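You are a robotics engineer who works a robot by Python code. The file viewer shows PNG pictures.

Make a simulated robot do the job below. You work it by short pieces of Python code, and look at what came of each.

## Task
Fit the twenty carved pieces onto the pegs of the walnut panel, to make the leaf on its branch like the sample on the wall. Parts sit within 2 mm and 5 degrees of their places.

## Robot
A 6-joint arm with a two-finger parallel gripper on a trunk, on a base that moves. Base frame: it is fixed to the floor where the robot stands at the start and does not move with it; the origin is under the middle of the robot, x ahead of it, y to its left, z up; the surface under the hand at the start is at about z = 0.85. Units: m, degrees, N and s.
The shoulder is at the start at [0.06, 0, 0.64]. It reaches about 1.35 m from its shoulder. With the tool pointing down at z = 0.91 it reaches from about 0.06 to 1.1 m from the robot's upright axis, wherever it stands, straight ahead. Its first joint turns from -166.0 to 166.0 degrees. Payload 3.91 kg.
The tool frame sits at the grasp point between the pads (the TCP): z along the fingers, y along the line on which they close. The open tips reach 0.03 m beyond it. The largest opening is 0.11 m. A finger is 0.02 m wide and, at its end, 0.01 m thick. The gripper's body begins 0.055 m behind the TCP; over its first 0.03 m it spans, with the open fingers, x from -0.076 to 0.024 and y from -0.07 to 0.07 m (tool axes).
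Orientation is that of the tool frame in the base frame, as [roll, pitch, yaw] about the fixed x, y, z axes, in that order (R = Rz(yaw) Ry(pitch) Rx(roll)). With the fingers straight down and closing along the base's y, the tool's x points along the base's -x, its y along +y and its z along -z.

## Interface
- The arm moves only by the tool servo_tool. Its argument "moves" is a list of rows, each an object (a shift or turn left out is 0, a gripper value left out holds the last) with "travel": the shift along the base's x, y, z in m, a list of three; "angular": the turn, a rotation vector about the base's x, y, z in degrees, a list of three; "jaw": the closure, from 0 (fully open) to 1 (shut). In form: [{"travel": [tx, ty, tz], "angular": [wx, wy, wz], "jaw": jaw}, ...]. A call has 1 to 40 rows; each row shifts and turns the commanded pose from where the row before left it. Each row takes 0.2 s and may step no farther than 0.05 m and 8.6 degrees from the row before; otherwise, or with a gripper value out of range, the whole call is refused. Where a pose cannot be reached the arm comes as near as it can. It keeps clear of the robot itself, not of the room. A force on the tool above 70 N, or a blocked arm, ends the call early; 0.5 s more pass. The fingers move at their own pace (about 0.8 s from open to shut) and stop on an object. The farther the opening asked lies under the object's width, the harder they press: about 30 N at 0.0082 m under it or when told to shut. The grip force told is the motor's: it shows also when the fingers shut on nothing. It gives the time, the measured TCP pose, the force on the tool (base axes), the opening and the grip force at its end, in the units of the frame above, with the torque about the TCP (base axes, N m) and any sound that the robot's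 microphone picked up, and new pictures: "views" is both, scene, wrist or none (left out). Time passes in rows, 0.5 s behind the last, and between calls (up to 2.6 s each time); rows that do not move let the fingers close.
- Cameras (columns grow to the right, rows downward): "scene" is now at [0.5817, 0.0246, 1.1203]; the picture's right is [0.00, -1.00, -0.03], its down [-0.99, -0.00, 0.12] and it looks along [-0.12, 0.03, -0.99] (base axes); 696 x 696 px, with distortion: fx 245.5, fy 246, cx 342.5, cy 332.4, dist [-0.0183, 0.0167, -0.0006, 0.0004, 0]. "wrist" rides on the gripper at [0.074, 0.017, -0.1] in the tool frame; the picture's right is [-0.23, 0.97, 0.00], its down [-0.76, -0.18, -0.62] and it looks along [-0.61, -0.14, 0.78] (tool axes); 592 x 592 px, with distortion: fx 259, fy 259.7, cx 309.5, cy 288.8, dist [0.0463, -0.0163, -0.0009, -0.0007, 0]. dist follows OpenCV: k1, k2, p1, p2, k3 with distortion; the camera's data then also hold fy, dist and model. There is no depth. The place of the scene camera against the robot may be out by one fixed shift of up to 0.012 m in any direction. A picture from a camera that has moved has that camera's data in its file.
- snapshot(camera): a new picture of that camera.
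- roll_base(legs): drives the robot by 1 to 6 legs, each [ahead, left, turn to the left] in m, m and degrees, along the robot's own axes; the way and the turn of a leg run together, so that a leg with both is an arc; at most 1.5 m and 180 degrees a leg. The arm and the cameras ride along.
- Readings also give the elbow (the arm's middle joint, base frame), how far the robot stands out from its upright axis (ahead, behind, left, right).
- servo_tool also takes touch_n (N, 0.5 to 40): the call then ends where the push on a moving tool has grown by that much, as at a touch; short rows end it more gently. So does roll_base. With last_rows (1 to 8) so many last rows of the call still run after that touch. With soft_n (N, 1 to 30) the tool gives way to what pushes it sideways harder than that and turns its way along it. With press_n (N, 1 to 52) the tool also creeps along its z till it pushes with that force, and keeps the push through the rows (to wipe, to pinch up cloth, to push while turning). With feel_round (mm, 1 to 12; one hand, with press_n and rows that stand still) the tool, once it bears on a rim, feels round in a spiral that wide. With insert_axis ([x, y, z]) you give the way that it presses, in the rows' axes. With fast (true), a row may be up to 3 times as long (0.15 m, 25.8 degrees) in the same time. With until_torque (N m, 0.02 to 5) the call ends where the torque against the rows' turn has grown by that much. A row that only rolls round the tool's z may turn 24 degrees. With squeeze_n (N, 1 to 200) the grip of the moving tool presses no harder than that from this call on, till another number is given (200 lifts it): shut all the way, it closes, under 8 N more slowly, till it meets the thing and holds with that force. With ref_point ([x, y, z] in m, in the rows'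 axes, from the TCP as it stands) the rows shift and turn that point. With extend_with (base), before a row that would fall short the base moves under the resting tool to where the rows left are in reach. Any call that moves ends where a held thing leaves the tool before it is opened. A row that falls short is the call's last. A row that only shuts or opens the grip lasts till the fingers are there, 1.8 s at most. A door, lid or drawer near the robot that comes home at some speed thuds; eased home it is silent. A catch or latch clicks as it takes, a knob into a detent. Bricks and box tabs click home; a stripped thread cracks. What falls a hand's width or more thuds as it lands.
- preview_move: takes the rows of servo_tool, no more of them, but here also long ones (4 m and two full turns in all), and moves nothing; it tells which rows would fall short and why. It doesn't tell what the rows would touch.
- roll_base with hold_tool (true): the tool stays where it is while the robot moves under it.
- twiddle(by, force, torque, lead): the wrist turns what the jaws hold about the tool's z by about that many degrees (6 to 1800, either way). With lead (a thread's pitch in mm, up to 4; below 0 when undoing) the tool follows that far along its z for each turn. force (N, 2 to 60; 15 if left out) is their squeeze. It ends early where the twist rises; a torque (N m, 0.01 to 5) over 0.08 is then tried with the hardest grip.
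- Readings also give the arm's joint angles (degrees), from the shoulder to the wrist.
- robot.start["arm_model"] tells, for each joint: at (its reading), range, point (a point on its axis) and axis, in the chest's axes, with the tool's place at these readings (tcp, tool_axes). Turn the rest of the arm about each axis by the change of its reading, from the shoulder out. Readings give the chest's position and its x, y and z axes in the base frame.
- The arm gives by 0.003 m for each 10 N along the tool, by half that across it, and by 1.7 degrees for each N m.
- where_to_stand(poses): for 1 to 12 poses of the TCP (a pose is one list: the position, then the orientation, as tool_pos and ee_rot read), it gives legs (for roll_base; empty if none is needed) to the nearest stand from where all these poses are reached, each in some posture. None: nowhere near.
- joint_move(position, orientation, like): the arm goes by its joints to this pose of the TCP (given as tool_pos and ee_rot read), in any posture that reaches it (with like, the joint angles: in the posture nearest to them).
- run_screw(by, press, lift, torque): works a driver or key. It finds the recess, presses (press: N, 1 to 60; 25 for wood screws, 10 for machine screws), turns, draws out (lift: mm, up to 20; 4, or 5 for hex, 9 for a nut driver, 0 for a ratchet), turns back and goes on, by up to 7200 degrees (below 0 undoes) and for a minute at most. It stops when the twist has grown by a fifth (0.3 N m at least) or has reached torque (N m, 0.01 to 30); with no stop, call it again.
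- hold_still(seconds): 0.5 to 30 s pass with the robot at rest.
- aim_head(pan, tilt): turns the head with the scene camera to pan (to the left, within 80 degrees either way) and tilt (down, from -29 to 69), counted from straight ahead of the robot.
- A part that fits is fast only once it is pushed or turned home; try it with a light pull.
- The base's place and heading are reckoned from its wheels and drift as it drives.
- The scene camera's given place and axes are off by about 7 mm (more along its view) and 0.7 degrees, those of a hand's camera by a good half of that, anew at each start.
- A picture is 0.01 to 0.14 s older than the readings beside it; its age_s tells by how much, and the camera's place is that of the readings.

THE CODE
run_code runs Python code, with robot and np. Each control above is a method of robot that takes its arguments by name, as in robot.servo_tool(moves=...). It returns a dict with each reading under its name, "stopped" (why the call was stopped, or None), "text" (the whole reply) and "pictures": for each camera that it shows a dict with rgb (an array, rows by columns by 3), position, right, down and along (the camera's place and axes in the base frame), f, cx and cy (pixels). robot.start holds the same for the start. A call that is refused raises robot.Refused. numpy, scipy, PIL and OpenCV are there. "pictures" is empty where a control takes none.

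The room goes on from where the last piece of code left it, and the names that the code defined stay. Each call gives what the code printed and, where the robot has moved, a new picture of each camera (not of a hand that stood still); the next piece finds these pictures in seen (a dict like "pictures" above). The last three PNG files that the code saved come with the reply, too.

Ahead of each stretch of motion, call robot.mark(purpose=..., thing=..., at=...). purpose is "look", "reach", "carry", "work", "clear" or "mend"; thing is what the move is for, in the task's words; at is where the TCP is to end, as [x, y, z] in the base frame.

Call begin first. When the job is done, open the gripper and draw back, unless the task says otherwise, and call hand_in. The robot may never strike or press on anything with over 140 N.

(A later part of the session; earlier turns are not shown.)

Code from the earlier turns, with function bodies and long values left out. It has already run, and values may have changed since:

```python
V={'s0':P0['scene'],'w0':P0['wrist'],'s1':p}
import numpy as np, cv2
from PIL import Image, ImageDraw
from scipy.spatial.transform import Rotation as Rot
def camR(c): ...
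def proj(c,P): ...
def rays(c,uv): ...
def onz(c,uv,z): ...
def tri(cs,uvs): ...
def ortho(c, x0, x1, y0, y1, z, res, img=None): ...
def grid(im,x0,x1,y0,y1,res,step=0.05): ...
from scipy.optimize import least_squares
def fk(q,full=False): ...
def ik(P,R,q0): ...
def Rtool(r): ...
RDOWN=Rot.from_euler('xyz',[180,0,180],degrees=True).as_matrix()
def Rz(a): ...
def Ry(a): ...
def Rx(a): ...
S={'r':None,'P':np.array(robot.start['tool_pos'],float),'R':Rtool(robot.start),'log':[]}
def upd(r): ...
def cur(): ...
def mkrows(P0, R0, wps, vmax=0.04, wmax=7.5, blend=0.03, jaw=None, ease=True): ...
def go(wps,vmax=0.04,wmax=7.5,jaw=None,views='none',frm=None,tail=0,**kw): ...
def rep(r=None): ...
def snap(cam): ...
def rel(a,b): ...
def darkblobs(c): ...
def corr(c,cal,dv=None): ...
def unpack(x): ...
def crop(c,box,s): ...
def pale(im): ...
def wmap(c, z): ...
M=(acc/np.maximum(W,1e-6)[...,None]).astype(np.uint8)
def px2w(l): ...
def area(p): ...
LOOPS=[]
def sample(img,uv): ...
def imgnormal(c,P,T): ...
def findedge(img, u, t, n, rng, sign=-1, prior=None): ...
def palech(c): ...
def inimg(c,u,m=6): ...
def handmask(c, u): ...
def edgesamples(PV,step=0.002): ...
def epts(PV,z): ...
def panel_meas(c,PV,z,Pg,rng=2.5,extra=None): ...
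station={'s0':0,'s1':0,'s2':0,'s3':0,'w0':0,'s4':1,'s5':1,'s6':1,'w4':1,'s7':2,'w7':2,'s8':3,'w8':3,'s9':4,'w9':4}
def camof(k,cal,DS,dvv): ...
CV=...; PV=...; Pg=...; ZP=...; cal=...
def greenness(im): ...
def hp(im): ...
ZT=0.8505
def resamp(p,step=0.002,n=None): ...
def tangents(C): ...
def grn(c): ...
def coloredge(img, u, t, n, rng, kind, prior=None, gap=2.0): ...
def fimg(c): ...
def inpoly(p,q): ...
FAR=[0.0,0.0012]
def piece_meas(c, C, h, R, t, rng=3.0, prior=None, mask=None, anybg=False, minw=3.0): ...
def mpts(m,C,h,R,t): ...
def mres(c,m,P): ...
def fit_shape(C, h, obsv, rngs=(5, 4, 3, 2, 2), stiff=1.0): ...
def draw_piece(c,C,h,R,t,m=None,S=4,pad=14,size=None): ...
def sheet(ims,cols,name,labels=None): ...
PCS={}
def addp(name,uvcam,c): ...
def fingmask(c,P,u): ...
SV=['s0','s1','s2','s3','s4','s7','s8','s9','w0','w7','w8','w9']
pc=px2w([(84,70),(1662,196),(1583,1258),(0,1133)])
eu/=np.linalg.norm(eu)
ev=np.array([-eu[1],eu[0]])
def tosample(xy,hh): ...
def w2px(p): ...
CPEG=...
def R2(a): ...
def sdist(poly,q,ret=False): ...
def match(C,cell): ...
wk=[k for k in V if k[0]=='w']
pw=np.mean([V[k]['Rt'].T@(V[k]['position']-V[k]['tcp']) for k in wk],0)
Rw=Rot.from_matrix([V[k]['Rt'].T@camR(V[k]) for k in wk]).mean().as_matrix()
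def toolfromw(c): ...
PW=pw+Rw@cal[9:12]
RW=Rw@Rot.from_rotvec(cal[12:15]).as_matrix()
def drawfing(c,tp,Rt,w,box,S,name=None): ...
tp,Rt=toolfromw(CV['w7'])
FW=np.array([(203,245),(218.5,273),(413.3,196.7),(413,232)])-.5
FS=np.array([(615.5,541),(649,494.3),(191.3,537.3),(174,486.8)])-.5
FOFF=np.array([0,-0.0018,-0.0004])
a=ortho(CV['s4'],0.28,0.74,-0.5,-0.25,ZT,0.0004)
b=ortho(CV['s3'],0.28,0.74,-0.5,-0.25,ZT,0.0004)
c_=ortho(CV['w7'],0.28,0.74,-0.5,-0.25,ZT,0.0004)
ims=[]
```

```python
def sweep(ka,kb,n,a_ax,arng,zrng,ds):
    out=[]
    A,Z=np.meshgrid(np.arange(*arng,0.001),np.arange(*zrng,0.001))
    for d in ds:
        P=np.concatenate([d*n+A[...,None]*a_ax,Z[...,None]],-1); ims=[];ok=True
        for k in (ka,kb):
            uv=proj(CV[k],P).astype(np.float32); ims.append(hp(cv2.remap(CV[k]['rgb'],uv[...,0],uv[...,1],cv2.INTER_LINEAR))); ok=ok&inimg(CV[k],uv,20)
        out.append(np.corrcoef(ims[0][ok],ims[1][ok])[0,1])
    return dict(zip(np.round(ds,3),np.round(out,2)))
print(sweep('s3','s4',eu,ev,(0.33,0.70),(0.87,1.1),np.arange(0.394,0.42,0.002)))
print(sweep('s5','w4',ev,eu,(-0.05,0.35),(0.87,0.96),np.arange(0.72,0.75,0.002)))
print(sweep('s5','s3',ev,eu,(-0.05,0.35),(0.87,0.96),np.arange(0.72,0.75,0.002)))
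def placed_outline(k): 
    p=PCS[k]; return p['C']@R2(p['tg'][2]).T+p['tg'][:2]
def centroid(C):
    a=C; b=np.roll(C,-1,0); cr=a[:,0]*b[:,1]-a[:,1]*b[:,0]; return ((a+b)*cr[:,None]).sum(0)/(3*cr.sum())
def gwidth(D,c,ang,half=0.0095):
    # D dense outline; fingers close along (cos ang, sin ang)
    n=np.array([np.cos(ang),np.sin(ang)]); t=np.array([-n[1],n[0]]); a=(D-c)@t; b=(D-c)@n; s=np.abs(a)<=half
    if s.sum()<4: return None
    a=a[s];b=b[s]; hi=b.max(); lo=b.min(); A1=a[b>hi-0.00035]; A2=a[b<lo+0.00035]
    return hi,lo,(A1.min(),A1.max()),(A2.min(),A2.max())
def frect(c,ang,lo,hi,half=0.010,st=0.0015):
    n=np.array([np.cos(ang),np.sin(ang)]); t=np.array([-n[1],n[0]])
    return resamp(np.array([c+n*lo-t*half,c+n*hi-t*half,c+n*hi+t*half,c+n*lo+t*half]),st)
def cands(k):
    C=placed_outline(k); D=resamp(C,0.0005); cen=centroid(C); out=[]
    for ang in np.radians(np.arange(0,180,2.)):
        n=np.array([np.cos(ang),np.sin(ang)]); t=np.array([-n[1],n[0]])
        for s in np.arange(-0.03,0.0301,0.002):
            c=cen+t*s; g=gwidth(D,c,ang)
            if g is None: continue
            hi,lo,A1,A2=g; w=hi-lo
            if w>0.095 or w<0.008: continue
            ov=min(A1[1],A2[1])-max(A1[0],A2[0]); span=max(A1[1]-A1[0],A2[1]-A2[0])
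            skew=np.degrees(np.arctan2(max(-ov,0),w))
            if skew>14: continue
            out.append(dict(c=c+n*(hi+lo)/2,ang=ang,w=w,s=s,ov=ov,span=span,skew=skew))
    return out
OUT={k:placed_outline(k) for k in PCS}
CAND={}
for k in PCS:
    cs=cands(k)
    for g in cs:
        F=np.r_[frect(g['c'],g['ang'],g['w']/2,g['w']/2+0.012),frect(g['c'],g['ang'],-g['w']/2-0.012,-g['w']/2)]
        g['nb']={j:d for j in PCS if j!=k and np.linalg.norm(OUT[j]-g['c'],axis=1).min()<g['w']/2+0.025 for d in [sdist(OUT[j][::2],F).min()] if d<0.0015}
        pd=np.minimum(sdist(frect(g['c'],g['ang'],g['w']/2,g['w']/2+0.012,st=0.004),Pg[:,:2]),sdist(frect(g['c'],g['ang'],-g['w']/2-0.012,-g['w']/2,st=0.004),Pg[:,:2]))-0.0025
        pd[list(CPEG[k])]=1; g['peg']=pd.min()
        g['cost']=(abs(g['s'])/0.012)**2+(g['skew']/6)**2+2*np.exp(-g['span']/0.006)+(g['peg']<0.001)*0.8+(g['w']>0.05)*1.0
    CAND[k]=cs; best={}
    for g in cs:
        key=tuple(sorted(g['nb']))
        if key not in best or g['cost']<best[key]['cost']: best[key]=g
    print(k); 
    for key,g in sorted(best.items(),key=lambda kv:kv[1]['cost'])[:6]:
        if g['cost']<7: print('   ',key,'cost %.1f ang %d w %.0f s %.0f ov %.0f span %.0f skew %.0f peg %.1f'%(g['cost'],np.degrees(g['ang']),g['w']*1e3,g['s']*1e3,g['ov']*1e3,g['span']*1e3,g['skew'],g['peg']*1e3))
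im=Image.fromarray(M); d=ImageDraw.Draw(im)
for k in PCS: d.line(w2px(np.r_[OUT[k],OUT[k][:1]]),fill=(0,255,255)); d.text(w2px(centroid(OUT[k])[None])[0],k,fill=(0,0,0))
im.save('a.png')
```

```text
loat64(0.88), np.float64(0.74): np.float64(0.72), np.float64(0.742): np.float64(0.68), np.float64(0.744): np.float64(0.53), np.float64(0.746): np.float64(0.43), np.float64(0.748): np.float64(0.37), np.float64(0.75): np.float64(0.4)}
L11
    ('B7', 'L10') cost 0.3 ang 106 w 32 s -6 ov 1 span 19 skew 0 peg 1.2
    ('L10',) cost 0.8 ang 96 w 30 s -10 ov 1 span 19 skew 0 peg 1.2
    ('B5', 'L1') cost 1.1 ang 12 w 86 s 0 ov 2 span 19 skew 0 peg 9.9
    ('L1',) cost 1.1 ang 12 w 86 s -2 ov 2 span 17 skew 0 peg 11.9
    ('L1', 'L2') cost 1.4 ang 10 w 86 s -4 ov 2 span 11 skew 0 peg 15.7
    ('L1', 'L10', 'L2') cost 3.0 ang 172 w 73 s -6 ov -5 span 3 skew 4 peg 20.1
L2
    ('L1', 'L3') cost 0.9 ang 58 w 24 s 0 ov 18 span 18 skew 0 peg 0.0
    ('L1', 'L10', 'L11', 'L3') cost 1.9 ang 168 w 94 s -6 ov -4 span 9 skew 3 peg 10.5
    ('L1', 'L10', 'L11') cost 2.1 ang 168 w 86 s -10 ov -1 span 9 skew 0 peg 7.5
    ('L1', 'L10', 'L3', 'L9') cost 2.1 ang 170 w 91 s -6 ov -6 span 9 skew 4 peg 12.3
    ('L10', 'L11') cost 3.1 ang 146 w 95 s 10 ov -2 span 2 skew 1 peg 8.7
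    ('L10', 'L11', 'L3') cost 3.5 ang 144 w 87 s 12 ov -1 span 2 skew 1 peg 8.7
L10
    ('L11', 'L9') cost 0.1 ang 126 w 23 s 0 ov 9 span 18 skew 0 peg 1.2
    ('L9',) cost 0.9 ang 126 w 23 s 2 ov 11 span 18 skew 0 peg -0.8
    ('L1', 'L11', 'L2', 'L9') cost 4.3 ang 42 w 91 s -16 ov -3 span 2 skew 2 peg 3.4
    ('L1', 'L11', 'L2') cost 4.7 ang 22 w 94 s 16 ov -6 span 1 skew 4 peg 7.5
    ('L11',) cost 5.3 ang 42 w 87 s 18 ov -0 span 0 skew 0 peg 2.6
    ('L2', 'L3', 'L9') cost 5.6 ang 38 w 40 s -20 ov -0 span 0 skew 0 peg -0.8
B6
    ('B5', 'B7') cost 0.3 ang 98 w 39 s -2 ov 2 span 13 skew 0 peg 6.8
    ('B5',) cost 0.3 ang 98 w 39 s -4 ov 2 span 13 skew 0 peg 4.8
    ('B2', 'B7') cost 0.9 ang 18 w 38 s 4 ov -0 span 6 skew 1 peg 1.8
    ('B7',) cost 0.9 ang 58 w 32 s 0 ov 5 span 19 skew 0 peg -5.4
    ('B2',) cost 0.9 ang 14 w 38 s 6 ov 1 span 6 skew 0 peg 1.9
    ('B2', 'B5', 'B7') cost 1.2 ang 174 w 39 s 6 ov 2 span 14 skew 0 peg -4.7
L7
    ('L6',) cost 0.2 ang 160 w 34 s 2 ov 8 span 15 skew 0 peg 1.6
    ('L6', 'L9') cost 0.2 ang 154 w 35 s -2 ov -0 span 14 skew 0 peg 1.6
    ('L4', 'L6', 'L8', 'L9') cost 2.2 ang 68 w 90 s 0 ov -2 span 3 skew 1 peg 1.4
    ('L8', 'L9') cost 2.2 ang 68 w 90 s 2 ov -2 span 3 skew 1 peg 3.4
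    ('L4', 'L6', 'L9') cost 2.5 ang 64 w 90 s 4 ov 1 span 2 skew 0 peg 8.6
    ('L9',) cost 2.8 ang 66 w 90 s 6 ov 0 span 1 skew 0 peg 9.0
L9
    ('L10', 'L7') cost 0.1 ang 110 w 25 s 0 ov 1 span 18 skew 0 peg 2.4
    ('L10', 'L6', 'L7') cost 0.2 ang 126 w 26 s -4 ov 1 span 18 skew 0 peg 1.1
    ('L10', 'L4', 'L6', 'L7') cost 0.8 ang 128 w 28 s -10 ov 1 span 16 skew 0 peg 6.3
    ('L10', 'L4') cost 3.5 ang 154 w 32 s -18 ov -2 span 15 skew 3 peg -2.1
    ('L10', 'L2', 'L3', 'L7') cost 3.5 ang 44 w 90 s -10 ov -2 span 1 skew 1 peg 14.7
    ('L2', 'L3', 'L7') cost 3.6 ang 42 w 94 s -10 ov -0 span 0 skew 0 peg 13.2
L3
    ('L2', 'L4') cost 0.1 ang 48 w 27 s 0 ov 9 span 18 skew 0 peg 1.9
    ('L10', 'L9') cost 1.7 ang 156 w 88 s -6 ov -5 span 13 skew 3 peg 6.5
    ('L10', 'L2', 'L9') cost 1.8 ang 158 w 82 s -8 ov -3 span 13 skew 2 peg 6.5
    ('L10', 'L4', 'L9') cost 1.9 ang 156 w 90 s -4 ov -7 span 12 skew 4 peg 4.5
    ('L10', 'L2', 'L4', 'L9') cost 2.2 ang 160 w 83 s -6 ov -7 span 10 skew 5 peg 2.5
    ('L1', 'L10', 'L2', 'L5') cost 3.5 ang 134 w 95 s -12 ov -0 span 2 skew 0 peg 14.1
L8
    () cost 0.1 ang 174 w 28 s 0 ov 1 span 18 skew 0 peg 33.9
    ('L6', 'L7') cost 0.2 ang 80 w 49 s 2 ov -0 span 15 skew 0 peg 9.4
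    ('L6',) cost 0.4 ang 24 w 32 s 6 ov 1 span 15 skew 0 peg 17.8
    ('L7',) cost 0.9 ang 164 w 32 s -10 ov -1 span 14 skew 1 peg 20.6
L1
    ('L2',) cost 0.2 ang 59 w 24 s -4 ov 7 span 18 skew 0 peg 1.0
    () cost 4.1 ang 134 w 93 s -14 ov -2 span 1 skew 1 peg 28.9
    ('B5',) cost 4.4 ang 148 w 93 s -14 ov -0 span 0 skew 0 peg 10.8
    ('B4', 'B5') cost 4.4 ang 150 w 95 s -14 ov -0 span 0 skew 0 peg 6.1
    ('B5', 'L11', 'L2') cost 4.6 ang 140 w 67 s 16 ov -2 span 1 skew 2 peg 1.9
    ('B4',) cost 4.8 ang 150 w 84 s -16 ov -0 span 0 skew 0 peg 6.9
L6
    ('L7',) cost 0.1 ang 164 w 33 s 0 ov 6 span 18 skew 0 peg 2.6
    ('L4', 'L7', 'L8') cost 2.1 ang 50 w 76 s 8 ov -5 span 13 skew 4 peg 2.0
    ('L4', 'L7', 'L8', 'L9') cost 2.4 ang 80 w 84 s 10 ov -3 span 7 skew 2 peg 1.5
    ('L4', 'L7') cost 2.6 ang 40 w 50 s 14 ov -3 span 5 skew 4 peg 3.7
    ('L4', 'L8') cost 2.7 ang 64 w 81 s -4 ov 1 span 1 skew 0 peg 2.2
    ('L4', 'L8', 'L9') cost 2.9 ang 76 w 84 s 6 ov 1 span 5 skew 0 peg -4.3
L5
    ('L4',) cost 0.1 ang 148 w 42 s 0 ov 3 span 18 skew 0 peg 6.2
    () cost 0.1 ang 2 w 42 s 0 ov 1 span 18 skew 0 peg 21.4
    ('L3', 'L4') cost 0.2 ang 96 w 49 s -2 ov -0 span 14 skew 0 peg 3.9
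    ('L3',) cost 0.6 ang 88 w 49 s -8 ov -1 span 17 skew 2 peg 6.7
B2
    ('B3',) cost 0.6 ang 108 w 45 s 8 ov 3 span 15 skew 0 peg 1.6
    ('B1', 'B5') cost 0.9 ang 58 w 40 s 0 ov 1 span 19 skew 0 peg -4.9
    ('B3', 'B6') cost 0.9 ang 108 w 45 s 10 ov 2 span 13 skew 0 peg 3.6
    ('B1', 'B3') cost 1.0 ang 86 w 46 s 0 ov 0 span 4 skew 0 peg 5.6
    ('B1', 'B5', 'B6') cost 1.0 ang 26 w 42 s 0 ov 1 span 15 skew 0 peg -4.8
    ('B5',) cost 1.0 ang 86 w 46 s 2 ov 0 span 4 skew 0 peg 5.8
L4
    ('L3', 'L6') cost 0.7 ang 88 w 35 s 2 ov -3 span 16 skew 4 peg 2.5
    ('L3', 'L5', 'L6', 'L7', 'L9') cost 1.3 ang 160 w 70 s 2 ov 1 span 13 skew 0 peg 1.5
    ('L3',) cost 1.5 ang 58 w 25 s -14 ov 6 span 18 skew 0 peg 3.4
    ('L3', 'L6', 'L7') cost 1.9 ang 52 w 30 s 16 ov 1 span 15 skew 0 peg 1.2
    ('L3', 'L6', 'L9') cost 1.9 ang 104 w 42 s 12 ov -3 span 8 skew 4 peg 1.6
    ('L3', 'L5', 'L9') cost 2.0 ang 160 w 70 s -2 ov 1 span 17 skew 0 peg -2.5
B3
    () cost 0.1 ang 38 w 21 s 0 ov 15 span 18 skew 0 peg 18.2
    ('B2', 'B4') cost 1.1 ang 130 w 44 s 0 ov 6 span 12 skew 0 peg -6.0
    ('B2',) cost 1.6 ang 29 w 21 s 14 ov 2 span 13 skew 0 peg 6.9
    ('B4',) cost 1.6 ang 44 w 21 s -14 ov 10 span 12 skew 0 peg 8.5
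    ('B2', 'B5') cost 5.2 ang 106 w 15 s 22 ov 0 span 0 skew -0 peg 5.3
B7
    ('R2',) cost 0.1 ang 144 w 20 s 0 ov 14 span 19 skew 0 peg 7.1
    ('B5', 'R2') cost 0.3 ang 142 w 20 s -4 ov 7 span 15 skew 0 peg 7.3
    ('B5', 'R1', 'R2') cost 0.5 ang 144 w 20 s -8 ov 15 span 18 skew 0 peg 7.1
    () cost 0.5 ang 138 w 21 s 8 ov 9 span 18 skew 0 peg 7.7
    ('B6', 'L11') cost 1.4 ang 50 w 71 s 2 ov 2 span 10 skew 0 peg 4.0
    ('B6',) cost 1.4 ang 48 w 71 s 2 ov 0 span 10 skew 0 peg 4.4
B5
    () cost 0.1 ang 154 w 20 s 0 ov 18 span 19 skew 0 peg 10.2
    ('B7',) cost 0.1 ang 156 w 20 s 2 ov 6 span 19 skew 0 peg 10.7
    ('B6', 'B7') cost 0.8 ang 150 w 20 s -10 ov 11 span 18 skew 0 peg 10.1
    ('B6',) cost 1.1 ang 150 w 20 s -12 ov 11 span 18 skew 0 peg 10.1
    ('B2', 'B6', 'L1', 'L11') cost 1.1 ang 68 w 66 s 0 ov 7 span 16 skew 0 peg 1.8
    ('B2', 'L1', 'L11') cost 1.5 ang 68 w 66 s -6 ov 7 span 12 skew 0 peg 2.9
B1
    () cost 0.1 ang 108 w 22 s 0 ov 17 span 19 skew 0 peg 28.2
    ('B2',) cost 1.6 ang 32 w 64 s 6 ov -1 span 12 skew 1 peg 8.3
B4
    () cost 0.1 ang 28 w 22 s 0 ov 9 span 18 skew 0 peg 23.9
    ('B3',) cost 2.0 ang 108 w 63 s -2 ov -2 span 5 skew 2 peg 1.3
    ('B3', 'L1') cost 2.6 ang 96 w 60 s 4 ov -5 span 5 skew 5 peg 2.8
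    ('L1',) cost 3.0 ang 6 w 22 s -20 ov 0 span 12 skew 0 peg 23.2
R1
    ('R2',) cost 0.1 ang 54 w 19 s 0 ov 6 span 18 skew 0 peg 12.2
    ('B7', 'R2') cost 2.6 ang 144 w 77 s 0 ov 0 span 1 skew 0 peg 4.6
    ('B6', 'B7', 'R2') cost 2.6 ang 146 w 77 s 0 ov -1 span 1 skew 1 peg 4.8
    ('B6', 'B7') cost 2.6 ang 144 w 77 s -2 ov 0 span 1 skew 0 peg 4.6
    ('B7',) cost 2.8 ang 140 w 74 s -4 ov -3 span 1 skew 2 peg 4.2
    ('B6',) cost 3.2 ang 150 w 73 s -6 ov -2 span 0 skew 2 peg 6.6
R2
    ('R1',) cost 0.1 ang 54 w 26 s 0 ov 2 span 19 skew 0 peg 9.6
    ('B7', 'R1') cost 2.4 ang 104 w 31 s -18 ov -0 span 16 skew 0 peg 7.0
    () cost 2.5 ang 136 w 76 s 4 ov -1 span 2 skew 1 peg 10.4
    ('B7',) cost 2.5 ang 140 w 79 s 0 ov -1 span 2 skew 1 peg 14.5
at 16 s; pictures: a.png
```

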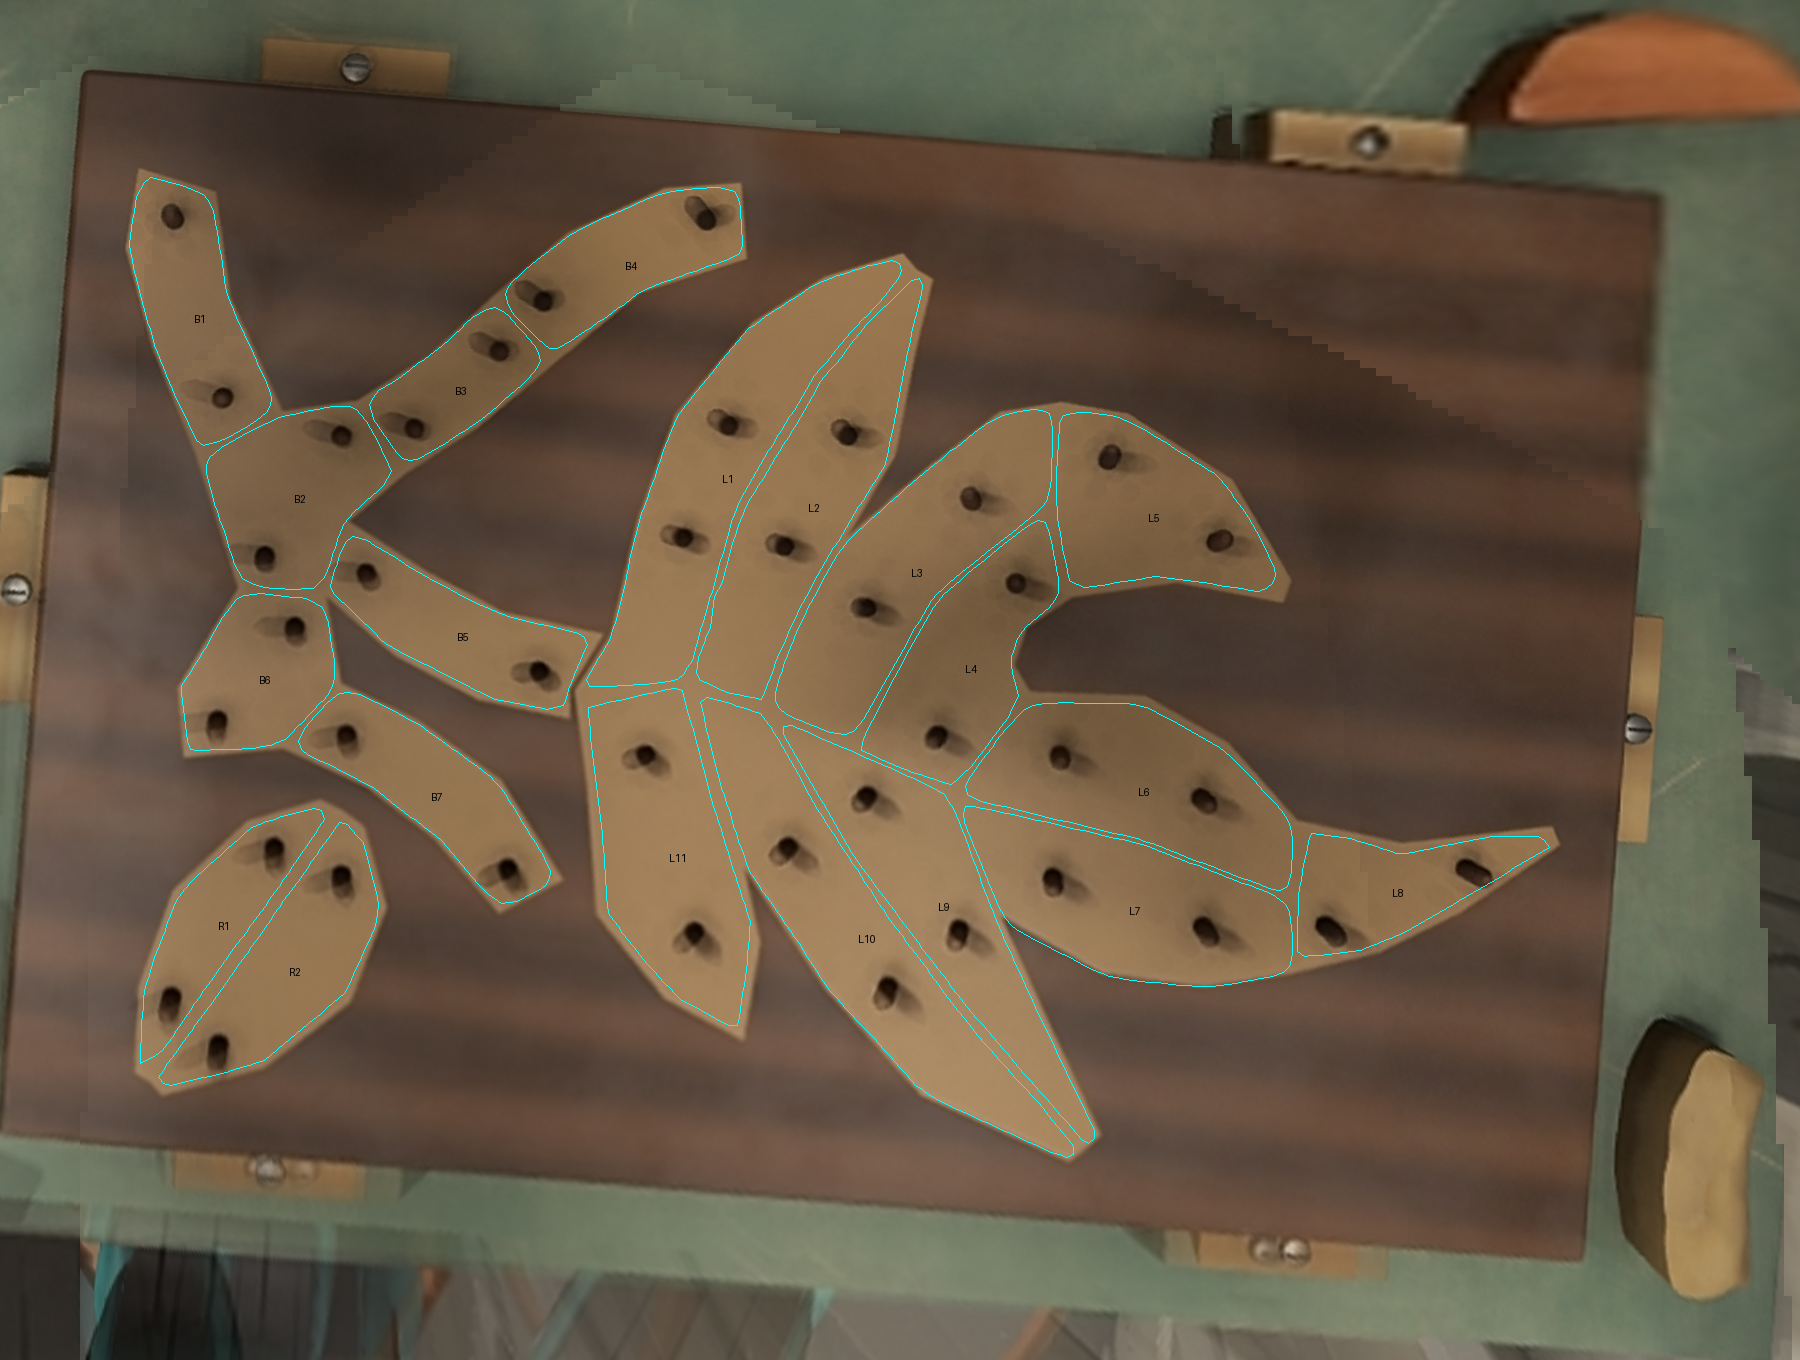

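```python
for a in [sweep('s3','s4',eu,ev,(0.33,0.70),(0.87,1.1),np.arange(0.394,0.42,0.002)),sweep('s5','w4',ev,eu,(-0.05,0.35),(0.87,0.96),np.arange(0.72,0.75,0.002)),sweep('s5','s3',ev,eu,(-0.05,0.35),(0.87,0.96),np.arange(0.72,0.75,0.002))]:
    k=max(a,key=a.get); print(float(k),float(a[k]))
SH=cal[6:9].copy(); PS=[];RS=[]; PSn=[];RSn=[]
for i in '789':
    tp,Rt=toolfromw(CV['w'+i]); PS.append(Rt.T@(CV['s'+i]['position']-SH-tp)); RS.append(Rt.T@camR(CV['s'+i]))
    print(PS[-1]*1000,np.degrees(Rot.from_matrix(RS[-1]@RS[0].T).as_rotvec()))
for i in '6789':
    c=V['s'+i]; PSn.append(c['Rt'].T@(c['position']-c['tcp'])); RSn.append(c['Rt'].T@camR(c))
PS=np.mean(PS,0); RS=Rot.from_matrix(RS).mean().as_matrix(); ps=np.mean(PSn,0); Rs=Rot.from_matrix(RSn).mean().as_matrix()
# is the given relation between the two cameras, and to the joint readings, steady?
for lg in S['log']:
    p,r=fk(lg['joint angles']); print(np.round((p-lg['tool_pos'])*1000,1),np.degrees(Rot.from_matrix(r@Rtool(lg).T).as_rotvec()).round(2),lg['chest position'],lg['chest axes'][2])
```

```text
0.406 0.92
0.736 0.92
0.736 0.9
[-64.0421   7.1393 -12.5094] [ 0. -0. -0.]
[-64.6967   7.372  -12.4195] [ 0.0868 -0.0028  0.034 ]
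[-64.6502   7.088  -12.6419] [ 0.0693 -0.0518  0.0044]
[-1.1 -2.6  2. ] [ 0.11 -0.07  0.1 ] [0.061, 0.0002, 0.6389] [0.0006, 0.0003, 1.0]
[-1.5 -2.9  2.2] [ 0.05 -0.1   0.04] [0.0609, 0.0002, 0.6389] [0.0005, 0.0003, 1.0]
[-1.5 -2.9  2.2] [ 0.05 -0.1   0.04] [0.061, 0.0002, 0.6389] [0.0006, 0.0003, 1.0]
[-2.4 -0.4 -0.4] [-0.05 -0.1   0.09] [0.0611, -0.0003, 0.6392] [0.0015, -0.0003, 1.0]
[-2.7 -0.7  1.8] [-0.01 -0.13  0.03] [0.0613, -0.0001, 0.6392] [0.0019, -0.0001, 1.0]
[-2.5 -1.3  2.1] [ 0.03 -0.11  0.12] [0.0613, 0.0001, 0.6392] [0.0019, 0.0003, 1.0]
at 16 s; pictures: none, as the robot has not moved
```

```python
lib6='''
def mkcam(base,p,R):
    c={k:base[k] for k in('f','fy','cx','cy','dist','rgb','cam')}; c['f32']=fimg(base); c['head']=base.get('head'); c['position']=p; c['right'],c['down'],c['along']=R.T; return c
def cams(st,H=None,ds=None):
    P,R=H if H is not None else st['H']; ds=st['ds'] if ds is None else ds
    return [mkcam(st['s'],P+R@(PS+ds[:3])+SH,R@Rot.from_rotvec(ds[3:]).as_matrix()@RS),mkcam(st['w'],P+R@PW,R@RW)]
ST={}
def take(name):
    s=snap('scene'); w=snap('wrist'); R1=camR(w)@Rw.T; R2_=camR(s)@Rs.T
    R=Rot.from_matrix([R1,R2_,s['Rt']]).mean([2,2,1]).as_matrix()
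    P=np.mean([w['position']-R@pw,s['position']-R@ps,s['tcp']],0)
    st=dict(name=name,s=s,w=w,H0=(P,R),H=(P,R),ds=np.zeros(6),open=s['w'],cmd=(S['P'].copy(),S['R'].copy()),placed=list(PLACED),ontable=list(ONT)); ST[name]=st; return st
def dpose(H,d,about=None):
    P,R=H; Q=Rot.from_rotvec(d[3:6]).as_matrix()
    return (P+d[:3] if about is None else about+Q@(P-about)+d[:3]),Q@R
def inv(H): return -H[1].T@H[0],H[1].T
def mul(A,B): return A[0]+A[1]@B[0],A[1]@B[1]
def occl(c,prisms,H=None,w=None,dil=3):
    n=c['rgb'].shape[0]; m=np.zeros((n,n),np.uint8)
    for C,h,R,t in prisms:
        a=np.c_[C,0*h]@R.T+t; b=np.c_[C,h+0.0012]@R.T+t
        if ((b-c['position'])@c['along']).min()<0.01: continue
        ub=np.round(np.clip(proj(c,a),-3000,3000)).astype(np.int32); ut=np.round(np.clip(proj(c,b),-3000,3000)).astype(np.int32)
        if not(inimg(c,ub,-30).any() or inimg(c,ut,-30).any()): continue
        cv2.fillPoly(m,[ub],1); cv2.fillPoly(m,[ut],1)
        for i in range(len(C)): cv2.fillConvexPoly(m,np.array([ub[i-1],ub[i],ut[i],ut[i-1]]),1)
    if H is not None:
        for sg in(1,-1):
            for z0,z1,th in[(0.0,0.0302,0.0115),(-0.055,0.012,0.019)]:
                g=np.stack(np.meshgrid([-.0103,.0103],[sg*(w/2+0.0002),sg*(w/2+0.0011+th)],np.linspace(z0,z1,12)),-1).reshape(-1,3)+FOFF
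                g=g@H[1].T+H[0]; d=g-c['position']; g=g[d@c['along']>0.35*np.linalg.norm(d,axis=1)]
                if len(g)>3: cv2.fillConvexPoly(m,cv2.convexHull(np.round(proj(c,g)).astype(np.int32)),1)
    return cv2.dilate(m,np.ones((2*dil+1,2*dil+1),np.uint8))>0
def maskfn(m):
    def f(c,P,u):
        i=np.clip(np.round(u).astype(int),0,m.shape[0]-1); return ~m[i[:,1],i[:,0]]
    return f
def tprism(k): p=PCS[k]; return p['C'],p['h'],p['R'],p['t']
def tpose(k,tg=None):
    tg=PCS[k]['tg'] if tg is None else tg; return np.r_[tg[:2],ZP],Rz(np.degrees(tg[2]))
def pprism(k):
    p=PCS[k]; t,R=p.get('at') or tpose(k); return p['C'],p['h'],R,t
def rob(e,k=2.0): return np.sign(e)*k*np.sqrt(np.log1p((e/k)**2))
def group(st,k,T,sig,anybg=False,others=None):
    cs=cams(st); pr=others if others is not None else [tprism(j) for j in st['ontable'] if j!=k]+[pprism(j) for j in st['placed'] if j!=k]
    return dict(name=st['name'],cams=[(c,maskfn(occl(c,pr,st['H'],st['open'],2)),anybg) for c in cs],T=T,T0=T,sig=np.array(sig,float))
def fit_pose(k,g,rngs=(8,5,3,2,1.5),minw=3.0):
    p=PCS[k]; C,h=p['C'],p['h']; T0=g['T0']; x=np.r_[g['T'][0]-T0[0],Rot.from_matrix(g['T'][1]@T0[1].T).as_rotvec(),np.zeros(2*len(g['cams']))]
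    for rng in rngs:
        T=dpose(T0,x); Ms=[piece_meas(c,C,h,T[1],T[0],rng,prior=rng*0.9,mask=mk,anybg=ab,minw=minw) for c,mk,ab in g['cams']]
        def f(x):
            T=dpose(T0,x); o=[x[:6]/g['sig'],x[6:]/0.3]
            for j,((c,_,_),m) in enumerate(zip(g['cams'],Ms)):
                if len(m): o.append(rob((mres(c,m,mpts(m,C,h,T[1],T[0]))+m[:,5:7]@x[6+2*j:8+2*j])/np.hypot(m[:,7],0.25+0.12*rng),1.5))
            return np.concatenate(o)
        s=least_squares(f,x,x_scale=np.r_[[1e-3]*3,[1e-2]*3,[1.]*(len(x)-6)],max_nfev=12); x=s.x
    g['T']=T=dpose(T0,x); g['Ms']=Ms; g['sd']=np.sqrt(np.diag(np.linalg.inv(s.jac.T@s.jac)))[:6]
    g['e']=[float(np.median(np.abs(mres(c,m,mpts(m,C,h,T[1],T[0])))).round(2)) if len(m) else None for (c,_,_),m in zip(g['cams'],Ms)]
    return T
def fit_joint(k,groups,rngs=(3,2,2)):
    p=PCS[k]; C,h=p['C'],p['h']
    for rng in rngs:
        ch=resamp(np.c_[C,h],0.0016); C,h=ch[:,:2].copy(),ch[:,2].copy(); n=len(C); _,N=tangents(C)
        nc=sum(len(g['cams']) for g in groups); nx=2*n+6*len(groups)+2*nc; rows=[];rs=[];sg=[];ic=0; pri=[];prb=[]
        for gi,g in enumerate(groups):
            t,R=g['T']; g['Ms']=[]; d0=np.r_[t-g['T0'][0],Rot.from_matrix(R@g['T0'][1].T).as_rotvec()]
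            A=np.zeros((6,nx)); A[np.arange(6),2*n+6*gi+np.arange(6)]=1e-3/g['sig']; pri.append(A); prb.append(-d0/g['sig'])
            for c,mk,ab in g['cams']:
                m=piece_meas(c,C,h,R,t,rng,prior=rng*0.8,mask=mk,anybg=ab); g['Ms'].append(m); o=2*n+6*len(groups)+2*ic; ic+=1
                A=np.zeros((2,nx)); A[0,o]=A[1,o+1]=1/0.3; pri.append(A); prb.append(np.zeros(2))
                if len(m)==0: continue
                i=m[:,0].astype(int); P=mpts(m,C,h,R,t); e=mres(c,m,P); J=np.zeros((len(m),nx)); kk=np.arange(len(m))
                Gd=np.stack([(mres(c,m,P+np.eye(3)[a]*1e-4)-e)/0.1 for a in range(3)],1)
                J[kk,i]=(Gd*(np.c_[N[i],np.zeros(len(i))]@R.T)).sum(1); J[kk,n+i]=Gd@R[:,2]*(m[:,1]>0)
                J[:,2*n+6*gi:2*n+6*gi+3]=Gd; J[:,2*n+6*gi+3:2*n+6*gi+6]=np.cross(P-t,Gd); J[:,o:o+2]=m[:,5:7]
                rows.append(J); rs.append(e); sg.append(m[:,7])
        J=np.concatenate(rows); e=np.concatenate(rs); sg=np.concatenate(sg); I=np.eye(n); D1=np.roll(I,1,1)-I; D2=D1.T@D1; Z=0*I
        k2=((np.roll(C,1,0)+np.roll(C,-1,0)-2*C)*N).sum(1)*1000; x=np.zeros(nx); pad=lambda A:np.c_[A,np.zeros((len(A),nx-2*n))]
        for it in range(7):
            w=1/sg/np.sqrt(1+((e+J@x)/sg/(2.0 if it>1 else 5.0))**2); kk=k2-D2@x[:n]; wk=1/0.10/np.sqrt(1+(kk/0.05)**2)
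            A=np.r_[J*w[:,None],pad(np.r_[np.c_[-D2*wk[:,None],Z],np.c_[I/2.0,Z],np.c_[D1/0.6,Z],np.c_[Z,D1/0.18],np.c_[Z,D2/0.10],np.c_[Z,I/15.]]),np.concatenate(pri)]
            b=np.r_[-e*w,-k2*wk,np.zeros(2*n),-D1@h*1000/0.18,-D2@h*1000/0.10,np.zeros(n),np.concatenate(prb)]
            Hs=A.T@A; x=np.linalg.solve(Hs,A.T@b)
        C=C+N*x[:n,None]/1000; h=h+x[n:2*n]/1000
        for gi,g in enumerate(groups): g['T']=dpose(g['T'],x[2*n+6*gi:2*n+6*gi+6]/1000)
    p['C'],p['h']=C,h; p['sd']=np.sqrt(np.diag(np.linalg.inv(Hs[:2*n,:2*n]))[:n]); p['groups']=groups
    return float(np.median(np.abs(e+J@x)))
def showg(k,groups,name='a.png',size=440,cols=4):
    p=PCS[k]; ims=[];lab=[]
    for g in groups:
        for (c,_,_),m in zip(g['cams'],g['Ms']):
            ims.append(draw_piece(c,p['C'],p['h'],g['T'][1],g['T'][0],m,size=size,pad=12)); lab.append(g['name']+' '+c['cam'])
    sheet(ims,min(cols,len(ims)),name,lab)
def sil_loop(k): return PV[LOOPS[{'R':0,'L':1,'B':2}[k[0]]]]
def jigsaw(verbose=False):
    global INS,GAP
    ks=list(PCS); x=np.r_[np.concatenate([PCS[k]['tg'] for k in ks]),INS,GAP]; x00=x.copy()
    for it in range(5):
        O={k:PCS[k]['C']@R2(x[3*i+2]).T+x[3*i:3*i+2] for i,k in enumerate(ks)}; rows=[];rs=[];sg=[];tag=[]
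        NN={k:tangents(O[k]) for k in ks}; CU={k:np.linalg.norm(np.roll(NN[k][0],2,0)-np.roll(NN[k][0],-2,0),axis=1) for k in ks}
        for i,k in enumerate(ks):
            q=O[k]; N=NN[k][1]; L=sil_loop(k); d,j=sdist(L,q,True); e=np.roll(L,-1,0)[j]-L[j]; e/=np.linalg.norm(e,axis=1,keepdims=True); n=np.c_[e[:,1],-e[:,0]]
            def jac(i,q,n): r=q-x[3*i:3*i+2]; return np.c_[n,r[:,0]*n[:,1]-r[:,1]*n[:,0]]
            s=np.nonzero((d>-0.0035)&((n*N).sum(1)>0.96)&(CU[k]<0.6))[0]
            J=np.zeros((len(s),len(x))); J[:,3*i:3*i+3]=jac(i,q[s],n[s]); J[:,-2]=1; rows.append(J); rs.append(d[s]+x[-2]); sg.append(np.sqrt(0.12**2+(2*PCS[k]['sd'][s])**2+(0.5*CU[k][s])**2)*1e-3); tag+=[k]*len(s)
            for i2,k2 in enumerate(ks):
                if k2==k or k2[0]!=k[0] or np.linalg.norm(O[k2].mean(0)-q.mean(0))>0.13: continue
                d,j=sdist(O[k2],q,True); n2=NN[k2][1][j]; s=np.nonzero((d<0.005)&((n2*N).sum(1)<-0.96)&(CU[k]<0.6)&(CU[k2][j]<0.6))[0]
                if len(s)==0: continue
                J=np.zeros((len(s),len(x))); J[:,3*i:3*i+3]=jac(i,q[s],n2[s]); J[:,3*i2:3*i2+3]=-jac(i2,q[s],n2[s]); J[:,-1]=-1
                rows.append(J); rs.append(d[s]-x[-1]); sg.append(1.4*np.sqrt(0.15**2+(2*PCS[k]['sd'][s])**2+(2*PCS[k2]['sd'][j[s]])**2+(0.5*CU[k][s])**2)*1e-3); tag+=[k]*len(s)
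        J=np.concatenate(rows); e=np.concatenate(rs); sg=np.concatenate(sg); dx=np.zeros(len(x)); ps_=np.r_[np.tile([.002,.002,.05],len(ks)),.001,.001]; xp=x00.copy()
        for i,k in enumerate(ks):
            if PCS[k].get('fix') is not None: xp[3*i:3*i+3]=PCS[k]['fix']; ps_[3*i:3*i+3]=[.00015,.00015,.003]
        for r in range(5):
            w=1/sg/np.sqrt(1+((e+J@dx)/sg/1.5)**2); A=np.r_[J*w[:,None],np.diag(1/ps_)]; dx=np.linalg.lstsq(A,np.r_[-e*w,(xp-x)/ps_],rcond=None)[0]
        x=x+dx
    sd=np.sqrt(np.diag(np.linalg.inv(A.T@A))); tag=np.array(tag); INS,GAP=x[-2:]
    for i,k in enumerate(ks):
        PCS[k]['tg']=x[3*i:3*i+3].copy(); PCS[k]['tgsd']=sd[3*i:3*i+3]; PCS[k]['jig']=float(np.median(np.abs(e+J@dx)[tag==k])*1000); PCS[k]['dtg']=(x-x00)[3*i:3*i+3]*[1e3,1e3,57.3]
        if verbose is True or (verbose and k in verbose): print(k,'moved',PCS[k]['dtg'].round(2),'sd',(sd[3*i:3*i+3]*[1e3,1e3,57.3]).round(2),'res %.2f'%PCS[k]['jig'],'h %.1f'%(np.median(PCS[k]['h'])*1e3))
    if verbose: print('inset %.2f gap %.2f'%(INS*1e3,GAP*1e3))
'''
open('lib6.py','w').write(lib6); exec(lib6)
PLACED=[]; ONT=list(PCS); INS,GAP=0.0008,0.0016
for k,p in PCS.items():
    gs=[]
    for stn in range(5):
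        cs=[]
        for v in SV+['w4']:
            c=CV[v]
            if station[v]!=stn or np.linalg.norm(c['position'][:2]-p['t'][:2])>1.7*(c['position'][2]-ZT): continue
            fm=fingmask; om=maskfn(occl(c,[tprism(j) for j in PCS if j!=k],dil=1)); mk=(lambda om:(lambda c,P,u:fingmask(c,P,u)&om(c,P,u)))(om)
            if len(piece_meas(c,p['C'],p['h'],p['R'],p['t'],2,mask=mk))>12: cs.append((c,mk,False))
        if cs: gs.append(dict(name='sv%d'%stn,cams=cs,T=(p['t'],p['R']),T0=(p['t'],p['R']),sig=np.r_[[.00025]*3,[.002]*3]))
    fit_joint(k,gs)
jigsaw(True)
```

```text
L11 moved [ 0.33  1.07 -0.18] sd [0.23 0.1  0.26] res 0.80 h 12.9
L2 moved [ 0.74 -0.51  0.26] sd [0.26 0.14 0.12] res 0.23 h 16.5
L10 moved [1.05 0.21 0.21] sd [0.18 0.15 0.11] res 0.19 h 14.0
B6 moved [0.12 0.28 1.03] sd [0.08 0.06 0.46] res 0.12 h 15.3
L7 moved [ 1.74  0.87 -1.62] sd [0.05 0.13 0.14] res 0.16 h 13.6
L9 moved [ 1.43  0.27 -0.28] sd [0.24 0.15 0.1 ] res 0.17 h 16.0
L3 moved [ 0.68 -0.4  -0.83] sd [0.12 0.11 0.12] res 0.11 h 13.8
L8 moved [ 0.45  0.48 -1.04] sd [0.1  0.19 0.32] res 0.61 h 13.9
L1 moved [ 0.34 -0.7  -0.15] sd [0.13 0.1  0.1 ] res 0.10 h 13.5
L6 moved [ 1.42 -0.42 -1.42] sd [0.05 0.11 0.16] res 0.16 h 15.8
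L5 moved [ 0.19 -0.83 -1.19] sd [0.09 0.13 0.27] res 0.16 h 12.1
B2 moved [ 0.01  0.19 -0.38] sd [0.07 0.05 0.32] res 0.09 h 17.3
L4 moved [ 1.31 -0.66 -1.99] sd [0.11 0.09 0.17] res 0.11 h 15.8
B3 moved [-0.4   0.45 -0.2 ] sd [0.11 0.14 0.21] res 0.07 h 15.4
B7 moved [-0.03  0.23  0.49] sd [0.07 0.09 0.12] res 0.12 h 11.4
B5 moved [ 0.52  0.19 -0.61] sd [0.07 0.14 0.13] res 0.22 h 13.7
B1 moved [-0.14  0.22 -0.58] sd [0.09 0.04 0.12] res 0.08 h 15.2
B4 moved [-0.2   0.34  0.91] sd [0.06 0.1  0.16] res 0.12 h 12.9
R1 moved [0.06 0.24 0.53] sd [0.25 0.15 0.35] res 0.36 h 12.3
R2 moved [ 0.57 -0.39  0.45] sd [0.2  0.12 0.44] res 0.79 h 13.5
inset 0.80 gap 1.57
at 16 s; pictures: none, as the robot has not moved
```

```python
def onplane(c,uv,n,d):
    r=rays(c,np.array(uv,float)); p=c['position']; return p+r*((d-p@n)/(r@n))[...,None]
EV=np.r_[ev,0]; EU=np.r_[eu,0]
sw=onplane(CV['s2'],[(166,143),(177,146),(215,176),(182,163),(145,170)],EV,0.736); print(np.c_[sw@EU,sw[:,2]])
sf=onplane(CV['s2'],[(181,241),(117,252),(0,205)],EU,(sw@EU)[0]); print(np.c_[sf@EV,sf[:,2]])
for u in [(288,283),(288,302),(286,340),(286,350),(285,397),(285,411)]:
    P=onz(CV['s2'],np.array(u,float),ZT); print(u,'ev %.3f eu %.3f'%(P@EV,P@EU))
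sp=onplane(CV['s2'],[(196,290),(121,282),(240,346),(235,422)],EU,-0.59); print(np.c_[sp@EV,sp[:,2]])
lib7='''
def box(xs,ys,zs): return np.array([(x,y,z,0) for x in xs for y in ys for z in zs],float)
def handpts(w):
    return np.r_[box((-.01,.01),(-w/2-.012,w/2+.012),(.03,.005)),box((-.012,.012),(-w/2-.02,w/2+.02),(-.005,-.055)),box((-.076,.024),(-.06,.06),(-.055,-.085)),box((-.035,.035),(-.062,.062),(-.09,-.13)),
      [(0.078,0.017,-0.105,0.024),(-0.085,0,-0.13,0.04),(-0.078,0,-0.06,0.032),(0,0,-0.16,0.052),(0,0,-0.205,0.056)]]
def boxd(P,lo,hi):
    d=np.maximum(lo-P,P-hi); return np.linalg.norm(np.maximum(d,0),axis=1)+np.minimum(d.max(1),0)
def clear(P,R,w,detail=False):
    hp_=handpts(w); X=hp_[:,:3]@R.T+P; r=hp_[:,3]; Q=np.c_[X@EV,X@EU,X[:,2]]
    d={'back':(0.736-Q[:,0]-r).min(),'side':(0.406-Q[:,1]-r).min(),
       'sample':min((boxd(Q,np.array([.715,-.09,.988]),np.array([.75,.31,1.253]))-r).min(),(boxd(Q,np.array([.693,-.08,1.0]),np.array([.75,.295,1.24]))-r).min()),
       'shelf':(boxd(Q,SHELF[0],SHELF[1])-r).min(),'racks':(boxd(Q,np.array([.3,-1.2,.8]),np.array([.62,-.565,RACKZ]))-r).min(),'bench':(Q[16:,2]-r[16:]-ZP-0.02).min()}
    k=min(d,key=d.get); return (round(float(d[k]),3),k) if detail else d[k]
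def Ryaw(ang_deg): return Rz(ang_deg)@RDOWN      # fingers close along ang+90, the head stands toward ang
'''
open('lib7.py','w').write(lib7); exec(lib7)
for lg in S['log']:
    hp_=handpts(.11); X=hp_[:,:3]@Rtool(lg).T+lg['tool_pos']; print(lg['head pan, tilt'],lg['stands out'],(X[:,0]+hp_[:,3]).max().round(3))
```

```text
[[-0.5633  1.0452]
 [-0.5588  1.0348]
 [-0.611   0.9692]
 [-0.6076  1.0161]
 [-0.6922  1.0436]]
[[0.6214 1.0355]
 [0.597  1.1023]
 [0.6255 1.1744]]
(288, 283) ev 0.574 eu -0.571
(288, 302) ev 0.537 eu -0.570
(286, 340) ev 0.458 eu -0.573
(286, 350) ev 0.436 eu -0.573
(285, 397) ev 0.331 eu -0.572
(285, 411) ev 0.298 eu -0.571
[[0.5541 1.011 ]
 [0.5613 1.0985]
 [0.4538 0.941 ]
 [0.3041 0.9531]]
[-41.9, 7.0] [0.484, 0.305, 0.305, 0.305] 0.479
[0.0, -28.6] [0.496, 0.305, 0.305, 0.305] 0.479
[0.0, 21.9] [0.477, 0.305, 0.305, 0.305] 0.479
[0.0, 21.9] [0.557, 0.305, 0.305, 0.305] 0.556
[0.0, 21.9] [0.627, 0.305, 0.305, 0.305] 0.626
[0.0, 21.9] [0.629, 0.305, 0.305, 0.305] 0.623
at 16 s; pictures: none, as the robot has not moved
```

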